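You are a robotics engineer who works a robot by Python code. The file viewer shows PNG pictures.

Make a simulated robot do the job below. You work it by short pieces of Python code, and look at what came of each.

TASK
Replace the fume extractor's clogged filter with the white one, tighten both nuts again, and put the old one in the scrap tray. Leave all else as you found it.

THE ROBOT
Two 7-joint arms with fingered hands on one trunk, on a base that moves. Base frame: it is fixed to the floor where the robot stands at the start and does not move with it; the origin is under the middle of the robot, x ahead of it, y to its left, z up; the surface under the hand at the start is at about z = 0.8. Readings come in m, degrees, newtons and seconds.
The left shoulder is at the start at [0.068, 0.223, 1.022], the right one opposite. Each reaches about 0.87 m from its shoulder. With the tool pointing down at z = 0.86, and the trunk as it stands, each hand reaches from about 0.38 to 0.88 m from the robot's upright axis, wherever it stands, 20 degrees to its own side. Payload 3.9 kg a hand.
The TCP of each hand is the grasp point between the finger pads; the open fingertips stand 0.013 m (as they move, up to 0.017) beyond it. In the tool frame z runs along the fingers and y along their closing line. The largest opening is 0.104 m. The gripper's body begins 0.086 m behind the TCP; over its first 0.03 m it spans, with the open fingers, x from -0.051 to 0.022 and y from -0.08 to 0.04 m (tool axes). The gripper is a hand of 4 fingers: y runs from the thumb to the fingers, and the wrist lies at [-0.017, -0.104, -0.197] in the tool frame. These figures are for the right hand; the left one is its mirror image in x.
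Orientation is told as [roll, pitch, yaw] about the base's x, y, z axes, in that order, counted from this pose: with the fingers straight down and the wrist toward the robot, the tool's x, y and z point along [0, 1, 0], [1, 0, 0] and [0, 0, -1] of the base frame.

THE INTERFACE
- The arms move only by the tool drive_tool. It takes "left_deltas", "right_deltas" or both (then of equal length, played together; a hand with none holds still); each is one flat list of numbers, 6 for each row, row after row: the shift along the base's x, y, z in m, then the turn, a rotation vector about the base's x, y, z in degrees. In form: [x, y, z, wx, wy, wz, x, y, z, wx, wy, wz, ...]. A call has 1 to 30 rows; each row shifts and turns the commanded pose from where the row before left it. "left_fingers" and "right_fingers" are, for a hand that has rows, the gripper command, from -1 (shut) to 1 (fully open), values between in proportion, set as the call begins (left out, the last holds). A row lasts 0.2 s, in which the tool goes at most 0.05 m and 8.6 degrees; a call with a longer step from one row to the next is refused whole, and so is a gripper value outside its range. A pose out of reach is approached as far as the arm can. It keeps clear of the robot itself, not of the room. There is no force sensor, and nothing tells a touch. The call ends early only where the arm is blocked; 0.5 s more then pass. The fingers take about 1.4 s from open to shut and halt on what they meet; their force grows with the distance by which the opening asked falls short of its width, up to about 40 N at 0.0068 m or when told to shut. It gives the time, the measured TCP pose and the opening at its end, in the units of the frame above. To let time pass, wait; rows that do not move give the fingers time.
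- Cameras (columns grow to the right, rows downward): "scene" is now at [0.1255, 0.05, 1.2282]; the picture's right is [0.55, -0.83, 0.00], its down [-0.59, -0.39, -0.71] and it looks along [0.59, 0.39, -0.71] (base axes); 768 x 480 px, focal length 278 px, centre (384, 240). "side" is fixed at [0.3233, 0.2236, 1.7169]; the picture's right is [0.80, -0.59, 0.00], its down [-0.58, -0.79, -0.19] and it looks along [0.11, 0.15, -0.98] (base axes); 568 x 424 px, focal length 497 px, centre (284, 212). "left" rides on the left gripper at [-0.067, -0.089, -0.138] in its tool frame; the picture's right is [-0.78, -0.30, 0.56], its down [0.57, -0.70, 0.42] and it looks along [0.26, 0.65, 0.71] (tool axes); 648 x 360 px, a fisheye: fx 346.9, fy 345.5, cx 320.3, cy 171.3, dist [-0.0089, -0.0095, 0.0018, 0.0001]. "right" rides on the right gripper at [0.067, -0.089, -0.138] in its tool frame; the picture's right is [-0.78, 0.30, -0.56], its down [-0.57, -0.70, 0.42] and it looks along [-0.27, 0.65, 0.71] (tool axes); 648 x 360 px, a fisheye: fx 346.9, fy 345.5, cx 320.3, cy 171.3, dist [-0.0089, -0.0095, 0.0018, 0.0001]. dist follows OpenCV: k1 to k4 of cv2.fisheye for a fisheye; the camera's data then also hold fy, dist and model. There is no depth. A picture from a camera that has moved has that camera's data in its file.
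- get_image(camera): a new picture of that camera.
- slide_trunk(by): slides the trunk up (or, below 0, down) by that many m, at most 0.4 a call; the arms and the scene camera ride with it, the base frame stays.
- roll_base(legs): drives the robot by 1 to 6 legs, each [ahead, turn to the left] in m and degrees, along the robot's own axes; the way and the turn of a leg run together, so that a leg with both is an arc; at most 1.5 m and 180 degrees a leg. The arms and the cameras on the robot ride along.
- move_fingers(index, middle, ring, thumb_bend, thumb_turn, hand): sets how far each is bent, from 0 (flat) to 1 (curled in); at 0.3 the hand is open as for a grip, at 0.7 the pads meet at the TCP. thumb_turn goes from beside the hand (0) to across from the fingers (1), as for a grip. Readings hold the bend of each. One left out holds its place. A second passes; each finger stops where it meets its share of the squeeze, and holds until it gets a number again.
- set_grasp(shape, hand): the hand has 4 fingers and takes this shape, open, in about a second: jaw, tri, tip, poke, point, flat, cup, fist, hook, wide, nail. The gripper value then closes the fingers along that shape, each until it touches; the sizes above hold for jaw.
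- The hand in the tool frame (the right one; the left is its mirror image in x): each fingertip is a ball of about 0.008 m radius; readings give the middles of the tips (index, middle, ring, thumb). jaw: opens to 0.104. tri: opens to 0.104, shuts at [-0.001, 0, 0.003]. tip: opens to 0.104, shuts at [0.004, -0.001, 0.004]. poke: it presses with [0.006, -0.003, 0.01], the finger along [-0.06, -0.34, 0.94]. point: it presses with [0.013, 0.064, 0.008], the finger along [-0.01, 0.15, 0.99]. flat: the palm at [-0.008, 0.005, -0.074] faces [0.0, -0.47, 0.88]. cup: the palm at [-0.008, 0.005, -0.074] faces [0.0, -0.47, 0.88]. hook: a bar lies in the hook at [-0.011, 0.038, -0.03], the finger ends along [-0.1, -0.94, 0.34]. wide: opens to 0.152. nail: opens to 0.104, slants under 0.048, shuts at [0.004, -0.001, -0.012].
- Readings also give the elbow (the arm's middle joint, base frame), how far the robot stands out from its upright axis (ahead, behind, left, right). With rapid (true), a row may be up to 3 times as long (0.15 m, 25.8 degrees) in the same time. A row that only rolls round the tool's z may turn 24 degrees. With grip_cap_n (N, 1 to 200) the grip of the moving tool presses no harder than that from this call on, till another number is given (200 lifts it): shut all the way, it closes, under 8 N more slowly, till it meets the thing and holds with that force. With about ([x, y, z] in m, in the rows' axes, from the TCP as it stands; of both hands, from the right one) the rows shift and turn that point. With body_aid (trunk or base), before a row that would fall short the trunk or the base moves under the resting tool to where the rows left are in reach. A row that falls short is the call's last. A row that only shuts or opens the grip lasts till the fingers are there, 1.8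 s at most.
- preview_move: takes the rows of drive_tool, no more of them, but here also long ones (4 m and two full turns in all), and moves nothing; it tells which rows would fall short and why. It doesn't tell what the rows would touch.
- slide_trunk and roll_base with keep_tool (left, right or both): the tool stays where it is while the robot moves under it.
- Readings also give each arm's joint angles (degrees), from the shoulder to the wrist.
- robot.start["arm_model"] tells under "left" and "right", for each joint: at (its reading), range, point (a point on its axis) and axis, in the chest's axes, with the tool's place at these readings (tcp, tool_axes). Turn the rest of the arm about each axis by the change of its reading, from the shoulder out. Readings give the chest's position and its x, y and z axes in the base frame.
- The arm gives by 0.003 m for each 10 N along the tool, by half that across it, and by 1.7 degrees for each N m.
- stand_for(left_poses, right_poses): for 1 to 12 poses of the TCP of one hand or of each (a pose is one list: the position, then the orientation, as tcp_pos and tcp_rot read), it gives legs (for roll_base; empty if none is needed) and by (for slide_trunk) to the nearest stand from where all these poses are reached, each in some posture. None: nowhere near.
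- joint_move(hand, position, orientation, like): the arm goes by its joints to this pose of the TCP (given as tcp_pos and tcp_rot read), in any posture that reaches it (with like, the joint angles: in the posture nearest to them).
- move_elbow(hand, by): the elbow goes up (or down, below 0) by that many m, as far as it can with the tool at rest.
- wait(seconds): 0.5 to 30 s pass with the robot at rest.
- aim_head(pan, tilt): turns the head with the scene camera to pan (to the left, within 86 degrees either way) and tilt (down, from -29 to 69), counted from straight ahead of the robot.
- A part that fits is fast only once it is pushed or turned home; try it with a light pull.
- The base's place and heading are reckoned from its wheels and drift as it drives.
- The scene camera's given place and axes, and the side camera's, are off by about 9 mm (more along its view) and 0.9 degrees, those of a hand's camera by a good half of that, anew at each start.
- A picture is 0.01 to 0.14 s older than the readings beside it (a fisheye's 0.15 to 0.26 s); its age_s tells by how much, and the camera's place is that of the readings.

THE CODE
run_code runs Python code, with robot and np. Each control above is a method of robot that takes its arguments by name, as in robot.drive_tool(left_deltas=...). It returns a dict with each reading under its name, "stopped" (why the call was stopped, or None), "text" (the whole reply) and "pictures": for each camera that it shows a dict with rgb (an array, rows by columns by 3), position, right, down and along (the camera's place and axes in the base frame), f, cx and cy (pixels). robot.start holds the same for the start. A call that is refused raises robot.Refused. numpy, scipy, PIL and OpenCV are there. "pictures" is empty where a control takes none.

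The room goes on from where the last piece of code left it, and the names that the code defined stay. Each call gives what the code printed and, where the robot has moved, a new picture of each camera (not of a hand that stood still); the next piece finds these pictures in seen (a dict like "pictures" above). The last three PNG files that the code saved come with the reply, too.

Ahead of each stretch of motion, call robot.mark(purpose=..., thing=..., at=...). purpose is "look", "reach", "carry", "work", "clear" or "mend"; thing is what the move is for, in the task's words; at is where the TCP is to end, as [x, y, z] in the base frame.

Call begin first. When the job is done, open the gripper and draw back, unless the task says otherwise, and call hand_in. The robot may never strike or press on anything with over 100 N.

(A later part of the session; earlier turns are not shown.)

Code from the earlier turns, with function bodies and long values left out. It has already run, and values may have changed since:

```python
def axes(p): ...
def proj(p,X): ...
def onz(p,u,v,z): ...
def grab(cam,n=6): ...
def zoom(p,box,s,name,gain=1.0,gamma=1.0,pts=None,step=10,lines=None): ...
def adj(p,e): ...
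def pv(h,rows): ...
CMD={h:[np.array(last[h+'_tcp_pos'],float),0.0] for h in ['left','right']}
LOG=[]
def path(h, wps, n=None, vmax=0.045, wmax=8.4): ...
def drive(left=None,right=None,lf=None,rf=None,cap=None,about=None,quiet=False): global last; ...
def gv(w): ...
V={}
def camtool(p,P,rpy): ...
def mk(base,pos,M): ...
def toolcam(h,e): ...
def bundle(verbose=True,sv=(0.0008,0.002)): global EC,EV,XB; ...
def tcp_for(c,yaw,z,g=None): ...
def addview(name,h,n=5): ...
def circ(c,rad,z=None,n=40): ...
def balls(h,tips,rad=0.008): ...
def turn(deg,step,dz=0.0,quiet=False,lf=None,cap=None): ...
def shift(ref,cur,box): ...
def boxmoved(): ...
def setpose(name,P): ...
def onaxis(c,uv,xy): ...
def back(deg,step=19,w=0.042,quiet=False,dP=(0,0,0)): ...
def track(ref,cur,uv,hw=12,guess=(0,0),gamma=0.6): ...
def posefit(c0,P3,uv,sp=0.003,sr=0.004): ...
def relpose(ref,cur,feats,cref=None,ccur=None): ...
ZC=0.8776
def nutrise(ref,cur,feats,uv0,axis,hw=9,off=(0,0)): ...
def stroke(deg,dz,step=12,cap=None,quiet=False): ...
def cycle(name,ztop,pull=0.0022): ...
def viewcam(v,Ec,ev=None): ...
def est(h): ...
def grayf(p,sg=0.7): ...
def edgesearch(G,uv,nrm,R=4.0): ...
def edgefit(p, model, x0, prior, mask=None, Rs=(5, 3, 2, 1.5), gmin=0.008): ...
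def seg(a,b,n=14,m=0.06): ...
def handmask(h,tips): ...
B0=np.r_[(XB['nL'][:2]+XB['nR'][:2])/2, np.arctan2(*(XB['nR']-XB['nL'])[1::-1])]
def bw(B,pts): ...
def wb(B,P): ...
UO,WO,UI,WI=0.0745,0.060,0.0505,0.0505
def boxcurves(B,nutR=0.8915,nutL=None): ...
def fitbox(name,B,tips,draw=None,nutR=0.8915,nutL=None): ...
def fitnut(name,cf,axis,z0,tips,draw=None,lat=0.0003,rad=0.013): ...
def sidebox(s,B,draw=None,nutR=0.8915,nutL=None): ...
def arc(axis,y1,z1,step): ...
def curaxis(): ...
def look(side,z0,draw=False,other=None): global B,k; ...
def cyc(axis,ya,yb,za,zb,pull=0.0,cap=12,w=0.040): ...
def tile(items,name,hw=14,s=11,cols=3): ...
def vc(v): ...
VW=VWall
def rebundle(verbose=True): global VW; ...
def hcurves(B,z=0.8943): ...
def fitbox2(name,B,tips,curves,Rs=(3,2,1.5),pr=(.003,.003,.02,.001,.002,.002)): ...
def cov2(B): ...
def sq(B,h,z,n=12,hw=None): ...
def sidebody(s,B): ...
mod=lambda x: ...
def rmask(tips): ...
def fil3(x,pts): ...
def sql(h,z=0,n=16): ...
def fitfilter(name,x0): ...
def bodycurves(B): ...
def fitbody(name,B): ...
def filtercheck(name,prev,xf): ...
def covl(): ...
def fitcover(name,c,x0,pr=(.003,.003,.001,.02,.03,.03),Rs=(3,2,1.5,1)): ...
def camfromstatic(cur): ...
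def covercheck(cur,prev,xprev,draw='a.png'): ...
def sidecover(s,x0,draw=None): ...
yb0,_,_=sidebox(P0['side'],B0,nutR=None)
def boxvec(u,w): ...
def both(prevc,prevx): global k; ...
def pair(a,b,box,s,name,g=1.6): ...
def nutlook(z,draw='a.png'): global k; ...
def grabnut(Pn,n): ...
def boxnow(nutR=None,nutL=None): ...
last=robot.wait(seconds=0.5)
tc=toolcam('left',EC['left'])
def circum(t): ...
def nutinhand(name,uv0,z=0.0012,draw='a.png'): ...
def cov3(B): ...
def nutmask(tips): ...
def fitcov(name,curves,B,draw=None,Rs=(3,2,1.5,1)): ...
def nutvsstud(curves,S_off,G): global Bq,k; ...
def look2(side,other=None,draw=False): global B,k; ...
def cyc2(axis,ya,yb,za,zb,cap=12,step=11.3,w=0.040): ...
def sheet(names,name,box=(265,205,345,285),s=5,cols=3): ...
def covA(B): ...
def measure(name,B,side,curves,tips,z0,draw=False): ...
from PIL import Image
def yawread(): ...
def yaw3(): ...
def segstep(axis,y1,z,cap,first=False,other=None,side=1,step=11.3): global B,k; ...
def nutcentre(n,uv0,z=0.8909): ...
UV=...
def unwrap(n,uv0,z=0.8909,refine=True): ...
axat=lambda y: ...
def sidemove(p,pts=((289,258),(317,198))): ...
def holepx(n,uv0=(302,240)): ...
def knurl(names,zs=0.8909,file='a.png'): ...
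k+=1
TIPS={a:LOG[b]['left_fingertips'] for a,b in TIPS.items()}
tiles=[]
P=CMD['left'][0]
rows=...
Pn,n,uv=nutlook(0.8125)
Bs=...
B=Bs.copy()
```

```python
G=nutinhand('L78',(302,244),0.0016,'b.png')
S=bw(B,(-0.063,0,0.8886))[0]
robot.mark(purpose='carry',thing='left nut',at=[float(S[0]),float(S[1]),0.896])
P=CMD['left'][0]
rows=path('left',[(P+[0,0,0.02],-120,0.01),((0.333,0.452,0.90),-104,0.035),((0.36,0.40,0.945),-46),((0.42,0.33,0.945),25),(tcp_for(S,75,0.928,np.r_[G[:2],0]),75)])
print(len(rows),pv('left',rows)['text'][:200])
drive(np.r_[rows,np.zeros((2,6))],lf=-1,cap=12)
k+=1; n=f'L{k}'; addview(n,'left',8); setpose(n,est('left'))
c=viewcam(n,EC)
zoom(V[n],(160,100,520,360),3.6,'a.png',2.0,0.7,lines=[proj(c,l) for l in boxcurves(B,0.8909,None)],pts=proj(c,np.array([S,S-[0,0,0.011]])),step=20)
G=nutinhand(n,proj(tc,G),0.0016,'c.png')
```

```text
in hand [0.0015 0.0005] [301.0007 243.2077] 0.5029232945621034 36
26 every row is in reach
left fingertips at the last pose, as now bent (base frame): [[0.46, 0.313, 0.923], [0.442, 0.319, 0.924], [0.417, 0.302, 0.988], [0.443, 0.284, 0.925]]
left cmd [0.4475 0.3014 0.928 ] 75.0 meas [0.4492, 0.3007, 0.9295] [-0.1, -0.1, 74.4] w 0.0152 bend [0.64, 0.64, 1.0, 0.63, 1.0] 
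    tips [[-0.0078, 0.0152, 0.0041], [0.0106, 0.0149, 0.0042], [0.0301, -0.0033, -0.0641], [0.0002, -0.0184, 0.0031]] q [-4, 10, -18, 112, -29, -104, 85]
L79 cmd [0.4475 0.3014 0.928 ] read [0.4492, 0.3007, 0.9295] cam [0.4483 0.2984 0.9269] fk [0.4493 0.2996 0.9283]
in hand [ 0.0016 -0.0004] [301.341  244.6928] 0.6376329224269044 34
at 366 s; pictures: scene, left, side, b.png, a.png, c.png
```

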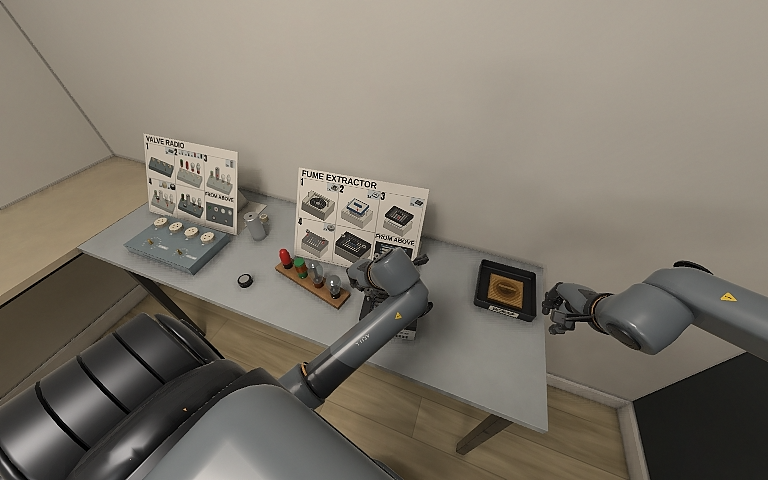

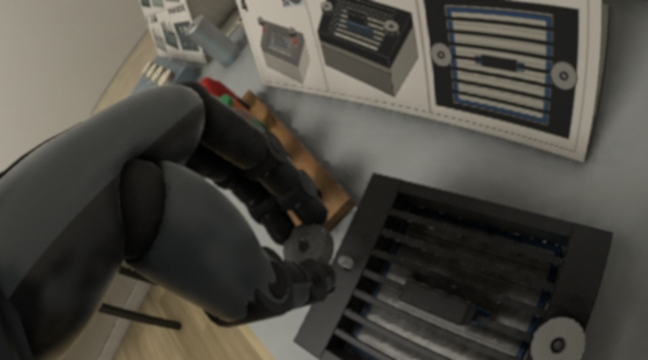

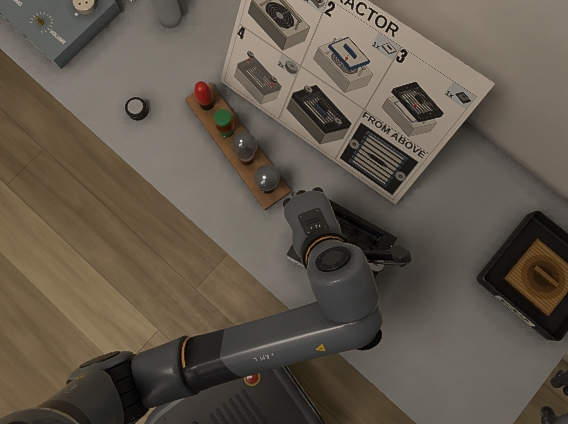

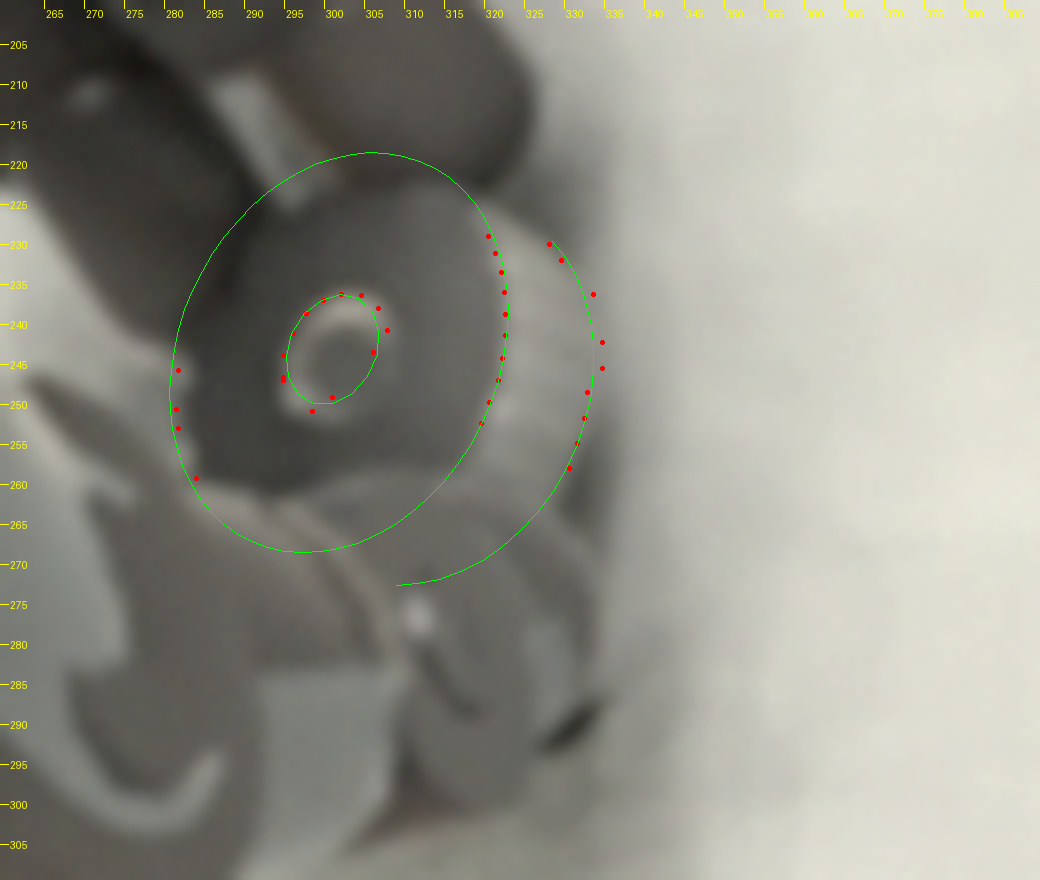

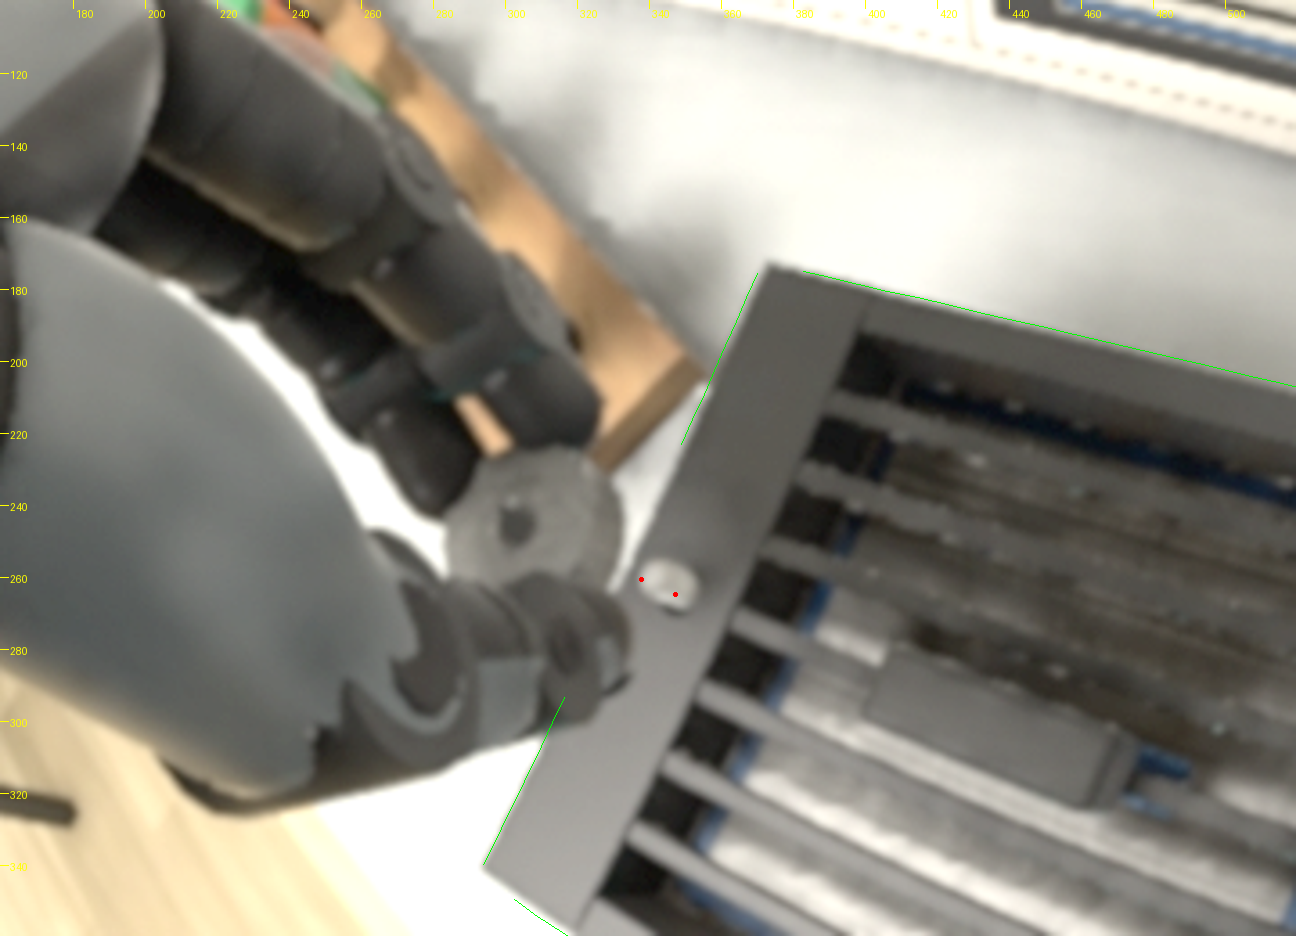

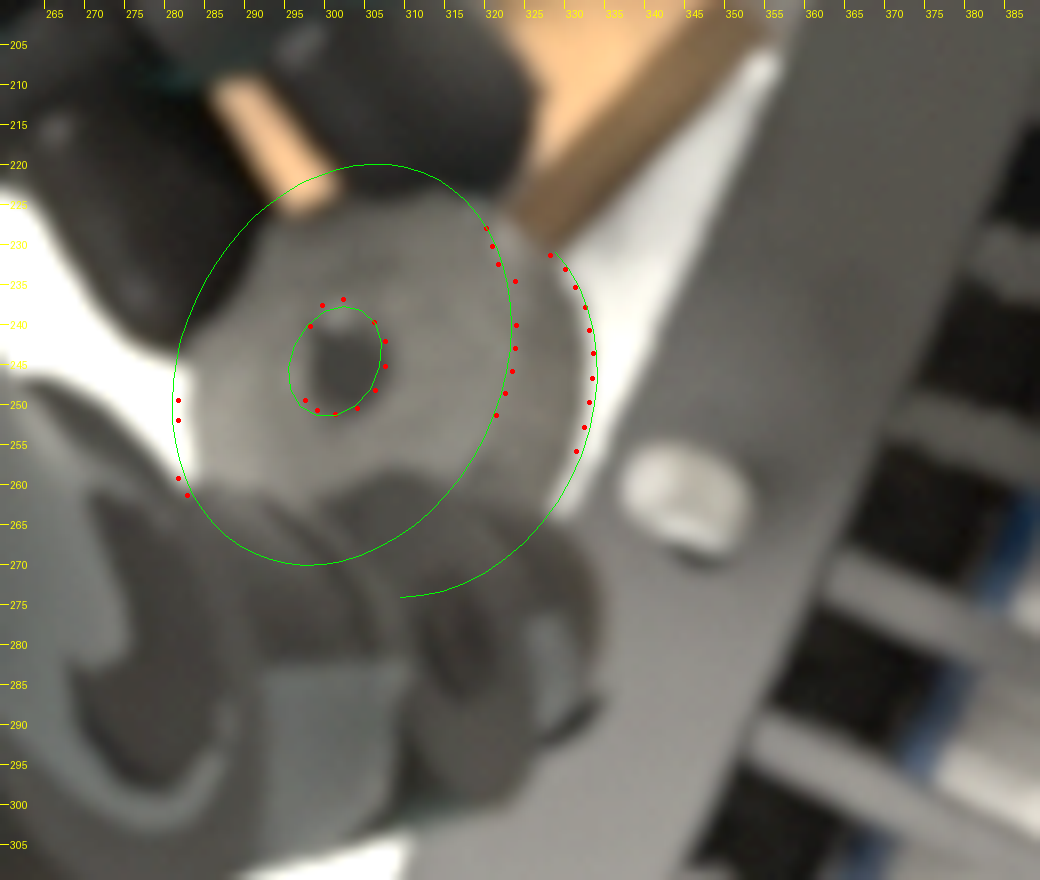

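```python
def covL(B):
    return [bw(B,l) for l in [seg((-UO,WO,ZC),(UO,WO,ZC),28),seg((-UO,-WO,ZC),(-UO,WO,ZC),28),seg((UO,0.022,ZC),(UO,WO,ZC),8),seg((-UO,-WO,ZC),(-0.05,-WO,ZC),6),seg((-0.0518,-0.05,ZC),(-0.0518,0.05,ZC),20)]]
def fitcovL(name,B,draw=None,Rs=(4,3,2,1.5,1)):
    c0=viewcam(name,EC); M=nutmask(last['left_fingertips'])
    cam=lambda x:adj(c0,np.r_[0,0,x[3],x[4],x[5],0]); mod=lambda x:[proj(cam(x),l) for l in covL(x[:3])+[bw(x[:3],circ((0.063,0,0.8909),0.0127,n=30))]]
    x,med,n_,tg=edgefit(V[name],mod,np.r_[B,0,0,0],np.array([.003,.003,.02,.001,.001,.001]),M,Rs=Rs)
    if draw: zoom(V[name],(260,140,648,360),3.6,draw,2.0,0.7,lines=mod(x),pts=tg,step=20)
    print('camdz %.4f'%x[3],x[4:]); return x[:3],cam(x),med,n_
Bq,cf,med,n_=fitcovL(n,B,'a.png'); print(Bq,np.degrees(Bq[2]),med,n_)
Sq=bw(Bq,(-0.063,0,0.8886))[0]
L=[proj(cf,circ((Sq[0],Sq[1],z),0.003,n=24)) for z in (0.8886,ZC)]
zoom(V[n],(325,245,365,280),24,'b.png',2.0,0.8,step=5,lines=L)
Rt=axes(cf)@axes(tc).T; Pe=cf['position']-Rt@tc['position']; print('TCP',Pe,'stud',Sq,'nut',Pe+Rt@G,'G',G,circum(last['left_fingertips']))
```

```text
camdz 0.0001 [ 0.0001 -0.0013]
[ 0.4719  0.244  -1.1565] -66.26407989565318 0.28757248576009165 92
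TCP [0.4491 0.2996 0.9283] stud [0.4466 0.3016 0.8886] nut [0.4475 0.2997 0.9267] G [ 0.0016 -0.0004  0.0016] [ 0.0011 -0.0004]
at 366 s; pictures: a.png, b.png
```

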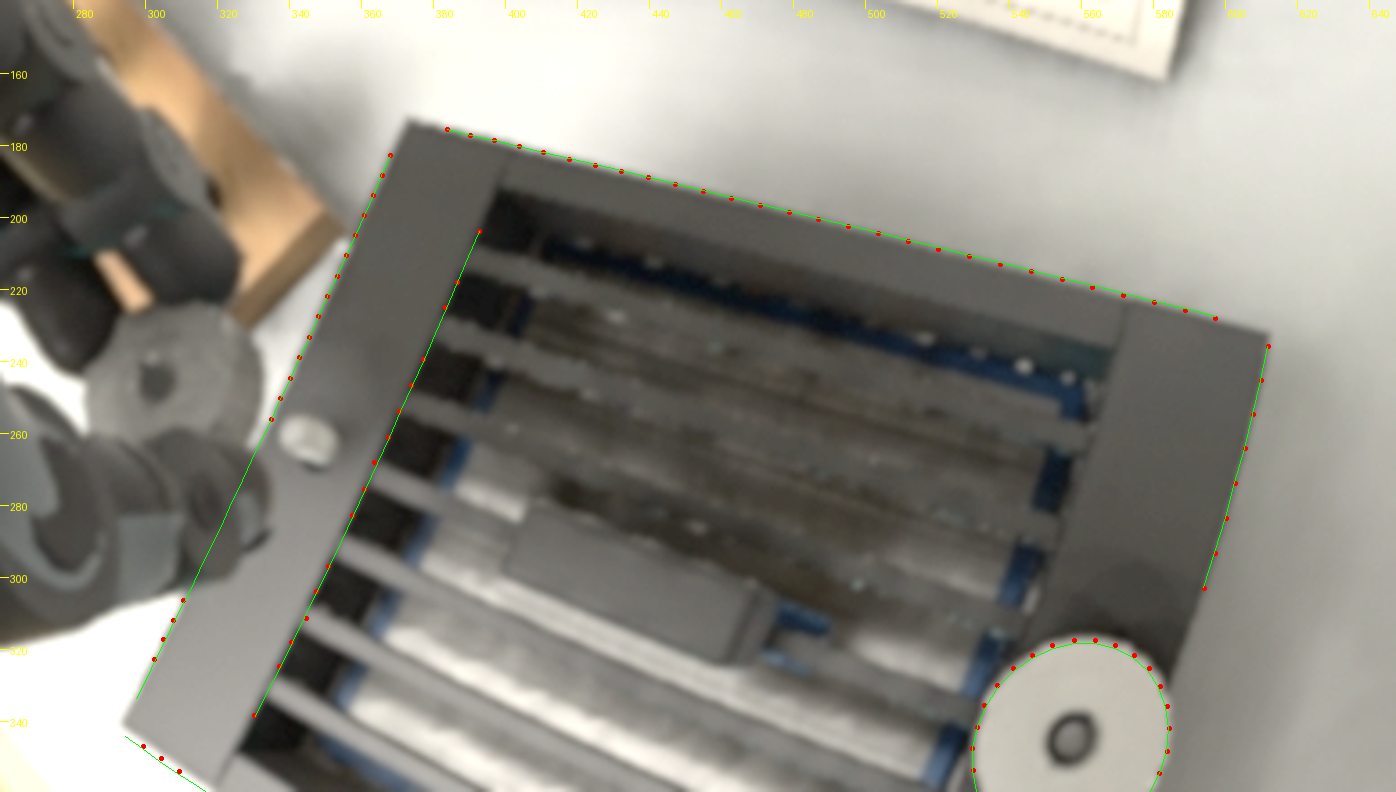

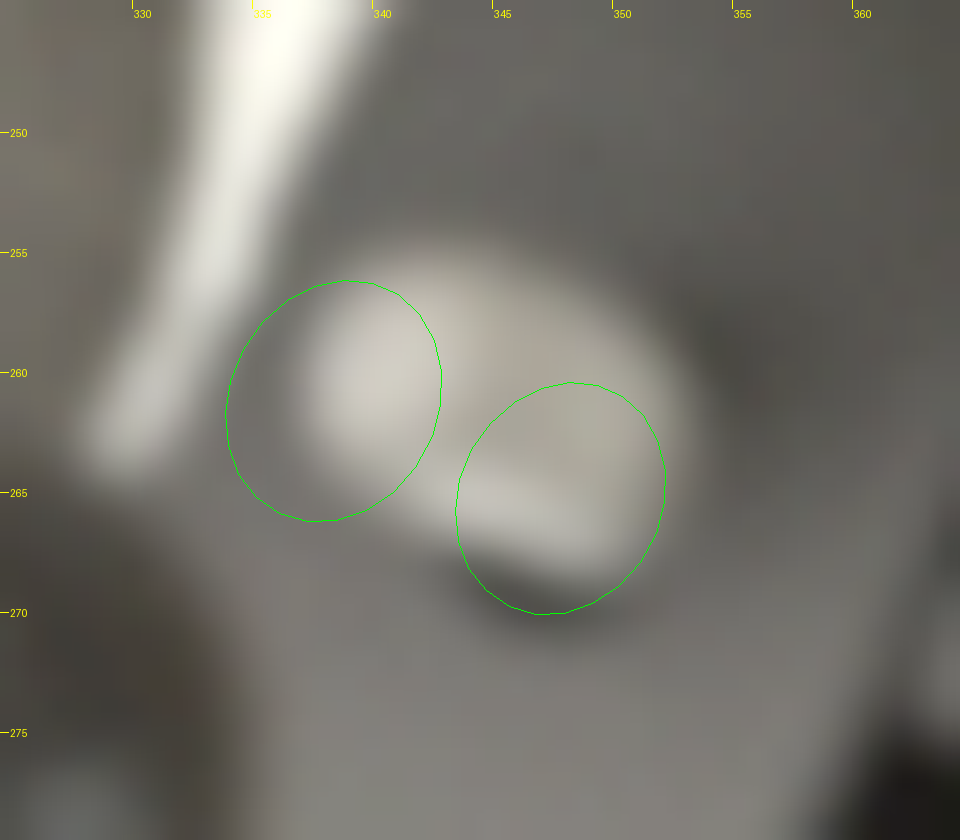

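```python
def studmod(x,c):
    d=c['position'][:2]-x[:2]; a0_=np.arctan2(d[1],d[0]); r=x[2]
    z=np.linspace(ZC+0.002,ZC+0.008,8); L=[]
    for s_ in (-1,1):
        a=a0_+s_*np.pi/2; L.append(np.c_[np.full(8,x[0]+r*np.cos(a)),np.full(8,x[1]+r*np.sin(a)),z])
    a=a0_+np.linspace(-1.0,1.0,10); L.append(np.c_[x[0]+r*np.cos(a),x[1]+r*np.sin(a),np.full(10,ZC)])
    return [proj(c,l) for l in L]
p0=onz(cf,349,263,ZC)
x,md,nn,tg=edgefit(V[n],lambda x:studmod(x,cf),np.r_[p0[:2],0.0031],np.array([.002,.002,.0005]),None,Rs=(2,1.5,1.2),gmin=0.004)
print(x,md,nn); S=np.r_[x[:2],0.8886]; S_off=wb(Bq,S); print('S_off',S_off)
zoom(V[n],(325,245,365,280),24,'b.png',2.0,0.8,step=5,lines=studmod(x,cf)+[proj(cf,circ((x[0],x[1],0.8886),0.002,n=24))],pts=tg)
e=Pe+Rt@G-S; print('nut - stud',e*1000)
```

```text
[0.4477 0.3026 0.0032] 0.13401534578652896 26
S_off [[-0.0635  0.0014  0.8886]]
nut - stud [-0.1561 -2.9708 38.073 ]
at 366 s; pictures: b.png
```

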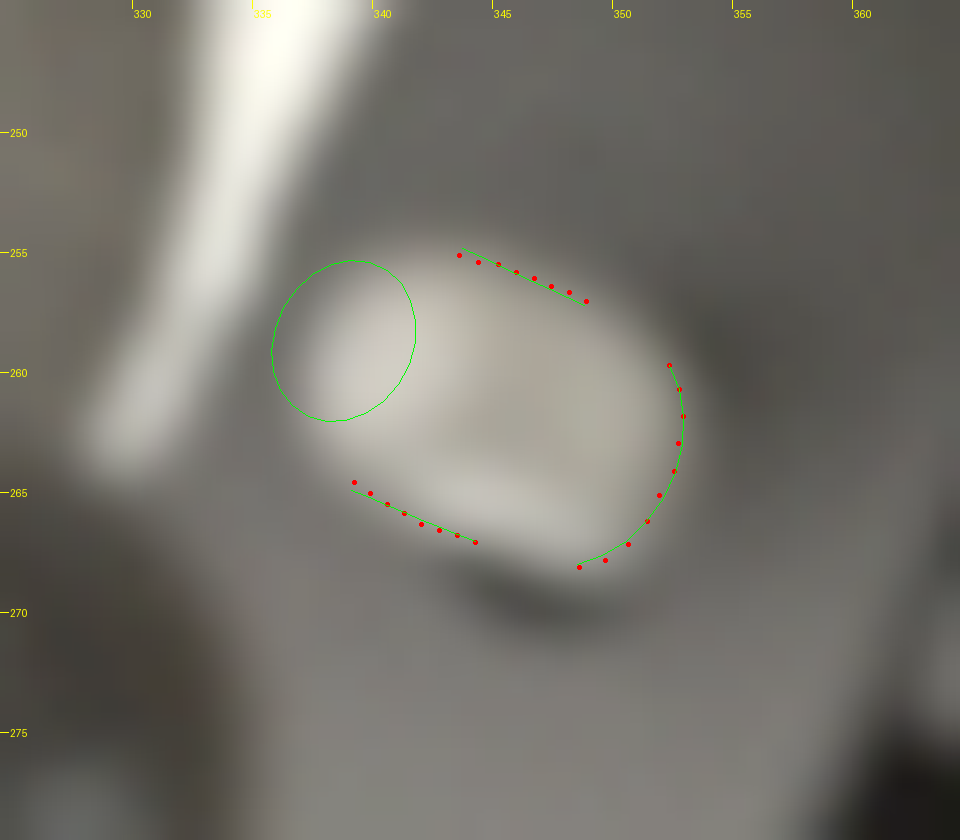

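```python
print([(a,np.round(VW[a][2][0],3).tolist(),round(VW[a][2][1][2])) for a in VW if a.startswith('L') and VW[a][2] is not None])
```

```text
[('L0', [0.349, 0.495, 1.037], 0), ('L1', [0.434, 0.311, 0.943], -150), ('L2', [0.438, 0.311, 0.902], -150), ('L3', [0.439, 0.312, 0.891], -150), ('L4', [0.439, 0.311, 0.893], -150), ('L5', [0.437, 0.312, 0.893], -105), ('L6', [0.437, 0.307, 0.894], 75), ('L7', [0.438, 0.311, 0.894], -150), ('L8', [0.438, 0.309, 0.895], 75), ('L9', [0.436, 0.31, 0.896], 75), ('L10', [0.436, 0.309, 0.895], 75), ('L11', [0.435, 0.309, 0.896], 75), ('L12', [0.436, 0.309, 0.898], 75), ('L13', [0.434, 0.31, 0.896], 75), ('L14', [0.434, 0.308, 0.897], 75), ('L15', [0.436, 0.31, 0.899], 75), ('L16', [0.432, 0.308, 0.897], 75), ('L17', [0.437, 0.307, 0.898], 75), ('L18', [0.435, 0.309, 0.898], 75), ('L19', [0.436, 0.309, 0.904], 75), ('L20', [0.331, 0.455, 0.829], -120), ('L21', [0.33, 0.457, 0.819], -120), ('L22', [0.503, 0.203, 0.903], -165), ('L23', [0.504, 0.201, 0.893], -165), ('L24', [0.499, 0.202, 0.895], 60), ('L25', [0.501, 0.202, 0.895], 60), ('L26', [0.499, 0.202, 0.895], 60), ('L27', [0.498, 0.202, 0.894], 60), ('L28', [0.501, 0.201, 0.896], 60), ('L29', [0.499, 0.202, 0.896], 60), ('L30', [0.502, 0.2, 0.898], 60), ('L31', [0.502, 0.201, 0.903], 60), ('L32', [0.343, 0.385, 0.82], -120), ('L33', [0.343, 0.384, 0.815], -120), ('L34', [0.468, 0.256, 0.912], -149), ('L35', [0.468, 0.256, 0.893], -149), ('L36', [0.47, 0.256, 0.937], -149), ('L37', [0.467, 0.255, 0.934], -149), ('L38', [0.467, 0.257, 0.929], -150), ('L39', [0.466, 0.256, 0.92], -150), ('L40', [0.466, 0.255, 0.894], -150), ('L41', [0.465, 0.255, 0.895], -150), ('L42', [0.344, 0.383, 0.828], -120), ('L43', [0.342, 0.387, 0.814], -120), ('L44', [0.341, 0.387, 0.814], -120), ('L45',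 [0.502, 0.202, 0.93], 60), ('L46', [0.504, 0.201, 0.908], 60), ('L47', [0.504, 0.202, 0.899], 60), ('L48', [0.504, 0.201, 0.896], 60), ('L49', [0.499, 0.204, 0.895], -165), ('L50', [0.501, 0.203, 0.895], -165), ('L51', [0.501, 0.203, 0.895], -165), ('L52', [0.504, 0.205, 0.895], -166), ('L53', [0.505, 0.209, 0.896], -165), ('L54', [0.508, 0.206, 0.896], -165), ('L55', [0.507, 0.205, 0.896], -166), ('L56', [0.506, 0.203, 0.892], 59), ('L57', [0.505, 0.205, 0.893], 42), ('L58', [0.505, 0.205, 0.893], 20), ('L59', [0.504, 0.205, 0.893], -6), ('L60', [0.505, 0.205, 0.893], -30), ('L61', [0.505, 0.206, 0.894], -55), ('L62', [0.505, 0.206, 0.893], -80), ('L63', [0.506, 0.206, 0.893], -108), ('L64', [0.507, 0.205, 0.893], -136), ('L65', [0.508, 0.203, 0.893], -165), ('L66', [0.507, 0.206, 0.894], -165), ('L67', [0.504, 0.205, 0.892], 40), ('L68', [0.503, 0.207, 0.893], 15), ('L69', [0.507, 0.206, 0.896], 2), ('L70', [0.497, 0.19, 0.905], 60), ('L71', [0.497, 0.19, 0.905], 60), ('L72', [0.497, 0.191, 0.894], 38), ('L73', [0.497, 0.191, 0.894], 15), ('L74', [0.498, 0.191, 0.894], -8), ('L75', [0.497, 0.19, 0.911], -8), ('L76', [0.33, 0.456, 0.827], -120), ('L77', [0.331, 0.457, 0.814], -120), ('L78', [0.331, 0.457, 0.815], -120), ('L79', [0.449, 0.3, 0.928], 74)]
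at 366 s; pictures: none, as the robot has not moved
```

```python
tl=[];tl2=[]
for a,Bg,tips in (('L23',np.array([0.4706,0.2555,np.radians(-58.5)]),LOG[34]['left_fingertips']),('L22',np.array([0.4706,0.2555,np.radians(-58.5)]),LOG[33]['left_fingertips']),('L66',np.array([0.4712,0.2566,np.radians(-56.2)]),LOG[110]['left_fingertips'])):
    Bg,_,_,_=fitbox(a,Bg,tips,nutR=None)
    Ba,z_,uv_,ca=measure(a,Bg,1,covA,tips,0.891)
    s_=bw(Ba,(-0.063,0,ZC))[0]; u,v=proj(ca,s_).round().astype(int)
    zoom(V[a],(u-22,v-28,u+22,v+16),12,'t.png',2.0,0.8,step=5,lines=[proj(ca,circ((s_[0],s_[1],z),r,n=24)) for z,r in ((ZC,0.003),(0.8886,0.002))]); tl.append(np.array(Image.open('t.png')))
    s_=bw(Ba,(-UO,WO,0.865))[0]; u,v=proj(ca,s_).round().astype(int)
    zoom(V[a],(u-66,v-50,u+22,v+38),6,'t.png',2.0,0.8,step=10); tl2.append(np.array(Image.open('t.png')))
Image.fromarray(np.vstack([np.hstack(tl),np.hstack(tl2)])).save('a.png')
```

```text
L23 box [0.4762 0.2648] -58.0 fit 0.37/55 camdz -0.0013 axis [0.5096 0.2113] nut px [319.5 248.7] 0.62/39 z 0.8919 lat 0.5
L22 box [0.4775 0.2613] -57.0 fit 0.25/66 camdz 0.0000 axis [0.5119 0.2085] nut px [326.  257.5] 0.47/37 z 0.8926 lat 1.6
L66 box [0.4712 0.2566] -56.2 fit 0.09/84 camdz -0.0008 axis [0.5063 0.2043] nut px [302.  240.7] 0.24/61 z 0.8907 lat 0.4
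at 366 s; pictures: t.png, a.png
```

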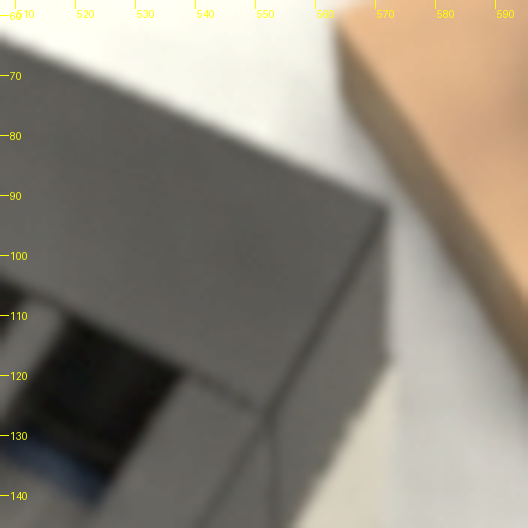

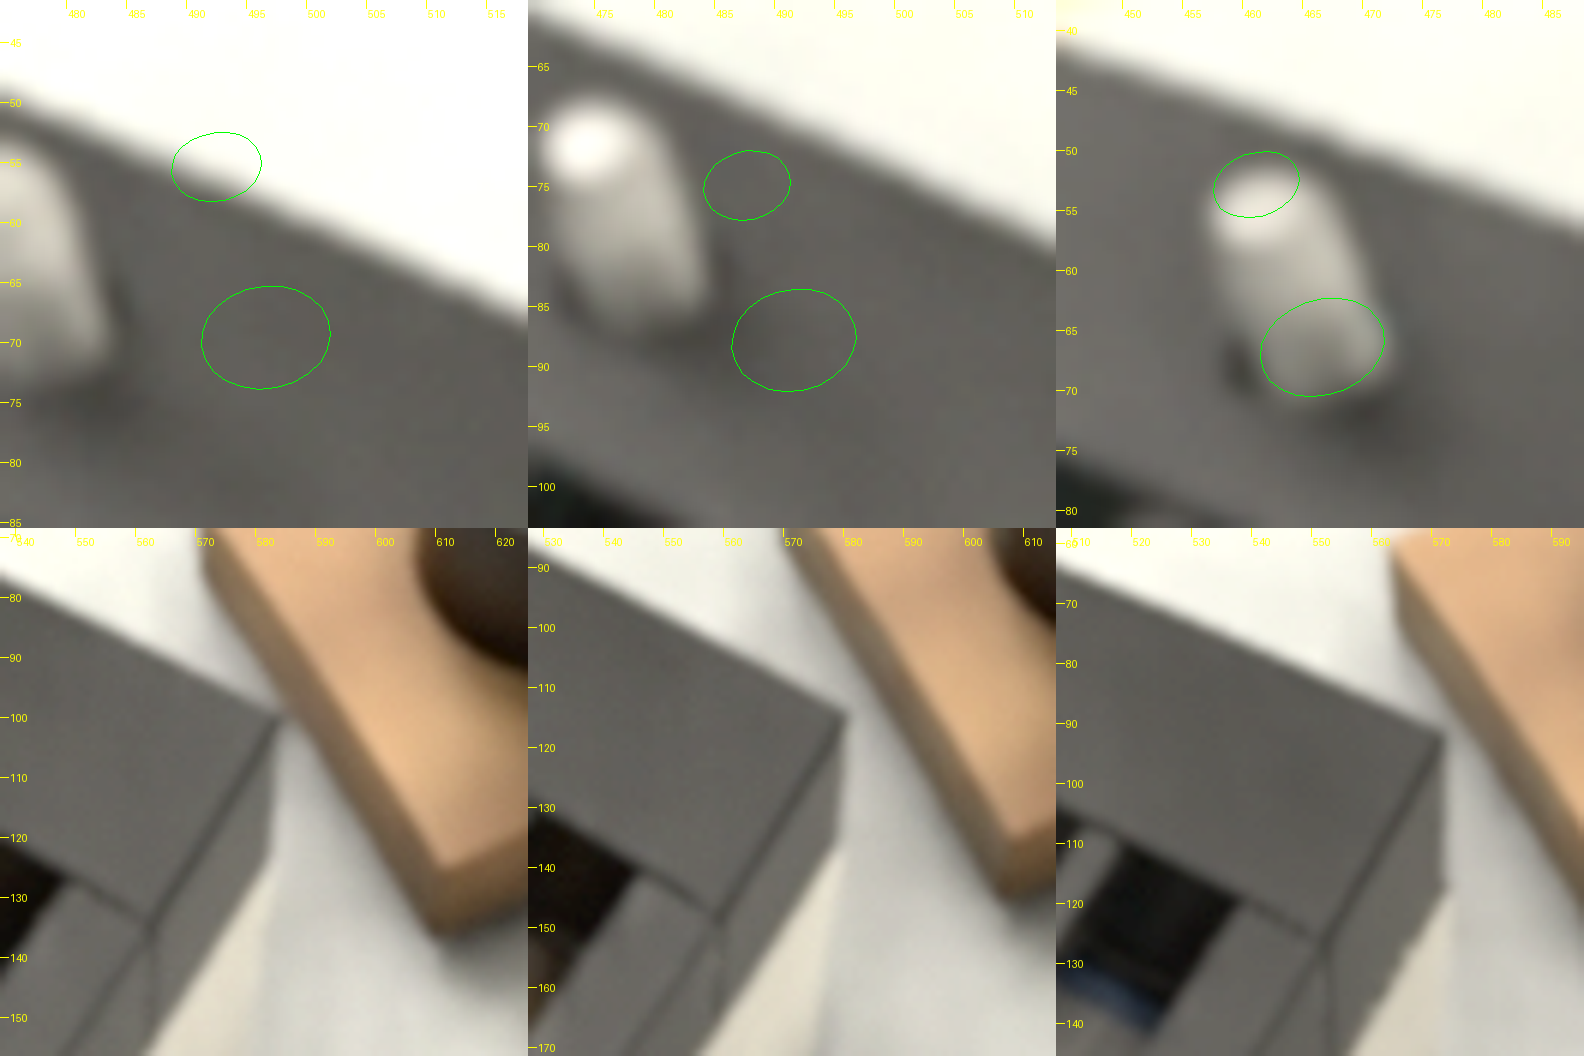

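```python
S_off=S_off[0].copy(); B=Bq.copy()
drive([[0.0001,0.002,-0.010,0,0,0],[0.0001,0.001,-0.007,0,0,0],[0,0,-0.004,0,0,0],[0]*6],lf=-1,cap=12)
def nvsL(G):
    global k,Bq,n,cf,Pe,Rt
    k+=1; n=f'L{k}'; addview(n,'left',8); setpose(n,est('left'))
    Bq,cf,med,n_=fitcovL(n,Bq,'b.png'); Gn=nutinhand(n,proj(tc,G),G[2])
    Rt=axes(cf)@axes(tc).T; Pe=cf['position']-Rt@tc['position']; S=bw(Bq,S_off)[0]; e=Pe+Rt@Gn-S
    print('fit',round(med,2),n_,Bq,np.degrees(Bq[2]),'TCP',Pe,'nut - stud (mm)',(e[:2]*1000).round(1),'nut top z',(Pe+Rt@Gn)[2].round(4),'circ',circum(last['left_fingertips'])); return e,Gn
e,Gn=nvsL(G)
```

```text
left cmd [0.4477 0.3044 0.907 ] 75.0 meas [0.4498, 0.3029, 0.9073] [-0.1, -0.1, 74.4] w 0.0151 bend [0.64, 0.64, 1.0, 0.63, 1.0] 
    tips [[-0.0078, 0.0152, 0.0041], [0.0106, 0.0149, 0.0042], [0.0301, -0.0033, -0.0641], [0.0002, -0.0184, 0.0031]] q [-4, 13, -19, 109, -27, -102, 88]
L80 cmd [0.4477 0.3044 0.907 ] read [0.4498, 0.3029, 0.9073] cam [0.4492 0.3032 0.908 ] fk [0.4495 0.3032 0.9081]
camdz 0.0014 [ 0.0001 -0.0006]
in hand [ 0.0013 -0.0009] [302.1538 245.3766] 0.4761151276859037 33
fit 0.33 78 [ 0.4718  0.2436 -1.1558] -66.2211445002813 TCP [0.4496 0.3031 0.9092] nut - stud (mm) [0.6 0.3] nut top z 0.9076 circ [ 0.0011 -0.0004]
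at 367 s; pictures: scene, left, side, b.png, a.png
```

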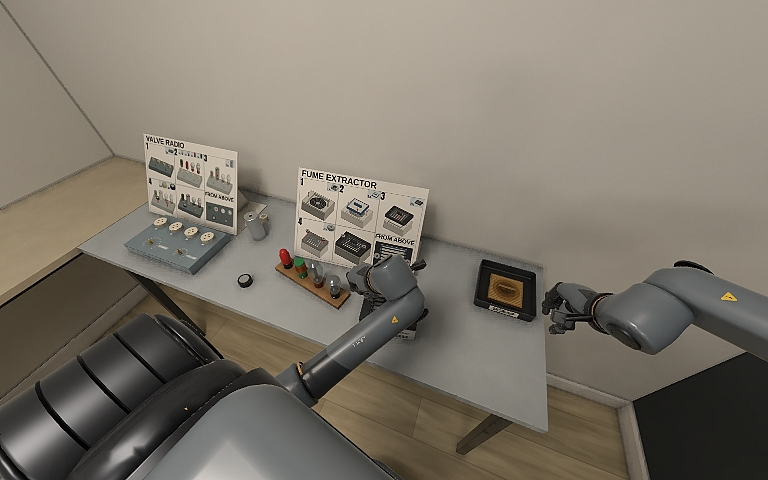

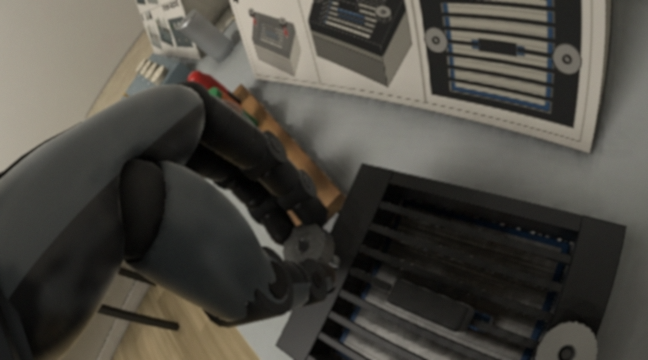

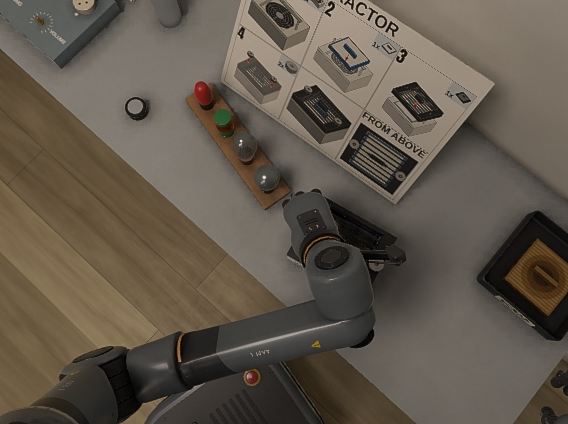

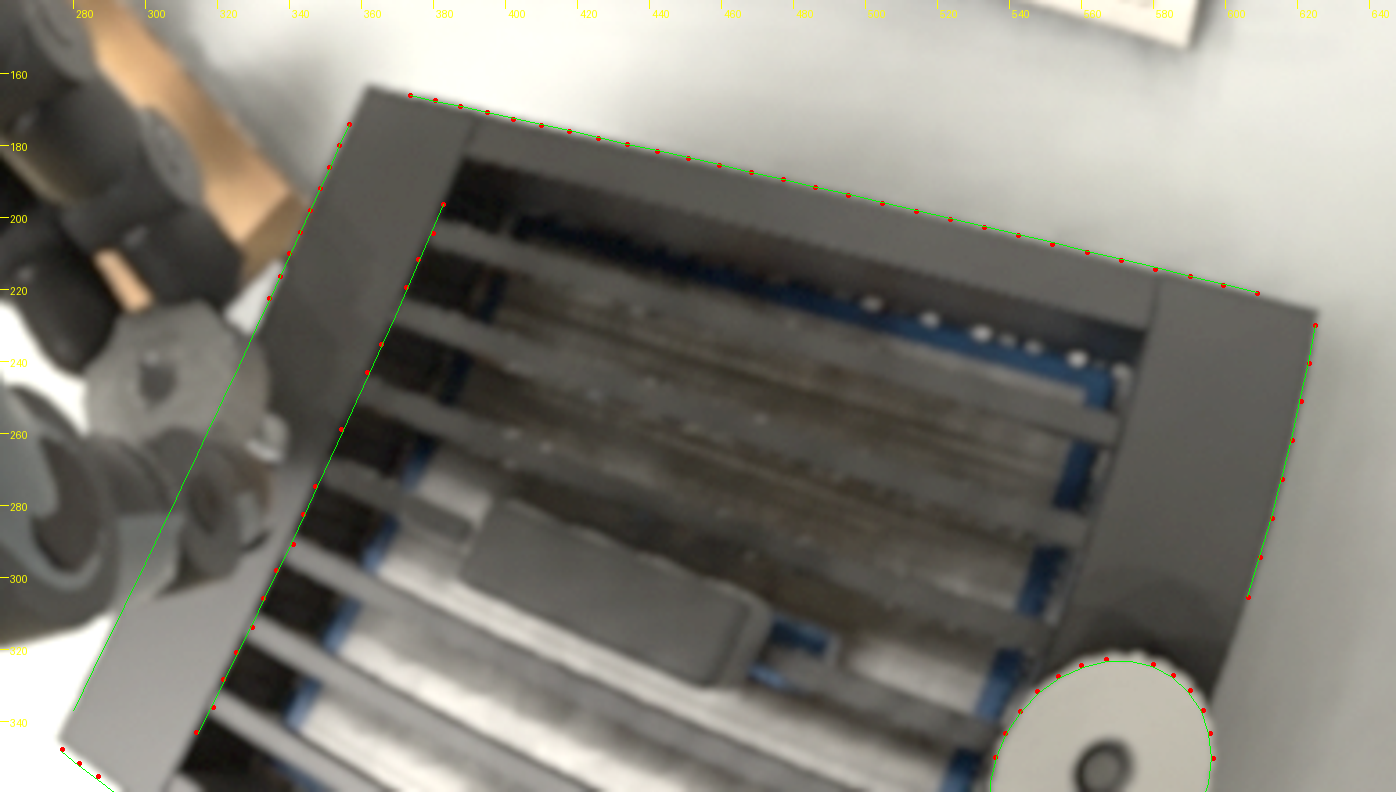

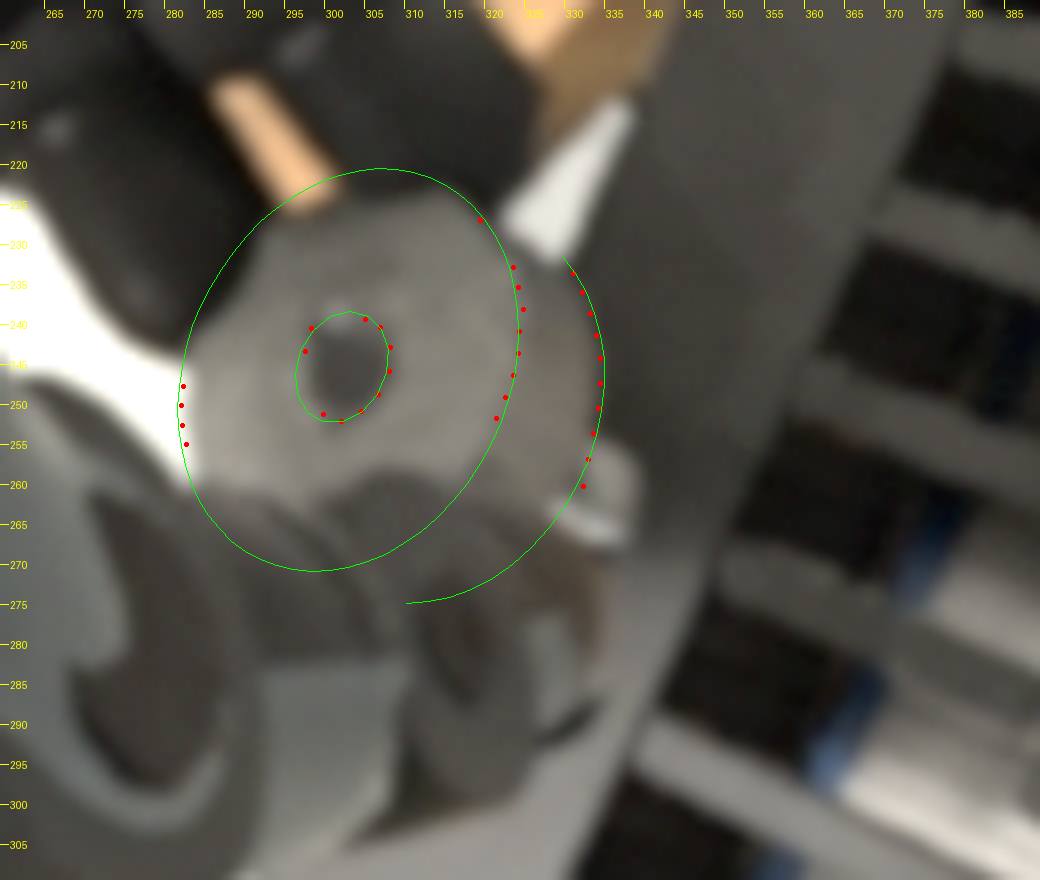

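```python
G=Gn
drive([[-0.0005,-0.0003,-0.003,0,0,0],[0,0,-0.003,0,0,0],[0,0,-0.003,0,0,0],[0]*6],lf=-1,cap=12)
e,Gn=nvsL(G)
sheet(['L79','L80',n],'c.png')
```

```text
left cmd [0.4472 0.3041 0.898 ] 75.0 meas [0.449, 0.3028, 0.8993] [-0.1, -0.1, 74.4] w 0.0151 bend [0.64, 0.64, 1.0, 0.63, 1.0] 
    tips [[-0.0078, 0.0152, 0.0041], [0.0106, 0.0149, 0.0042], [0.0301, -0.0033, -0.0641], [0.0002, -0.0184, 0.0031]] q [-5, 12, -19, 108, -27, -101, 89]
L81 cmd [0.4472 0.3041 0.898 ] read [0.449, 0.3028, 0.8993] cam [0.4487 0.3006 0.8989] fk [0.4494 0.303  0.8991]
camdz -0.0003 [-0.0001 -0.0008]
in hand [ 0.001  -0.0012] [302.7184 245.6209] 0.3506490135015631 40
fit 0.37 75 [ 0.4715  0.2441 -1.1538] -66.10887111052382 TCP [0.4491 0.3021 0.8988] nut - stud (mm) [ 0.7 -1.5] nut top z 0.8972 circ [ 0.0011 -0.0004]
at 368 s; pictures: scene, left, side, b.png, a.png, c.png
```

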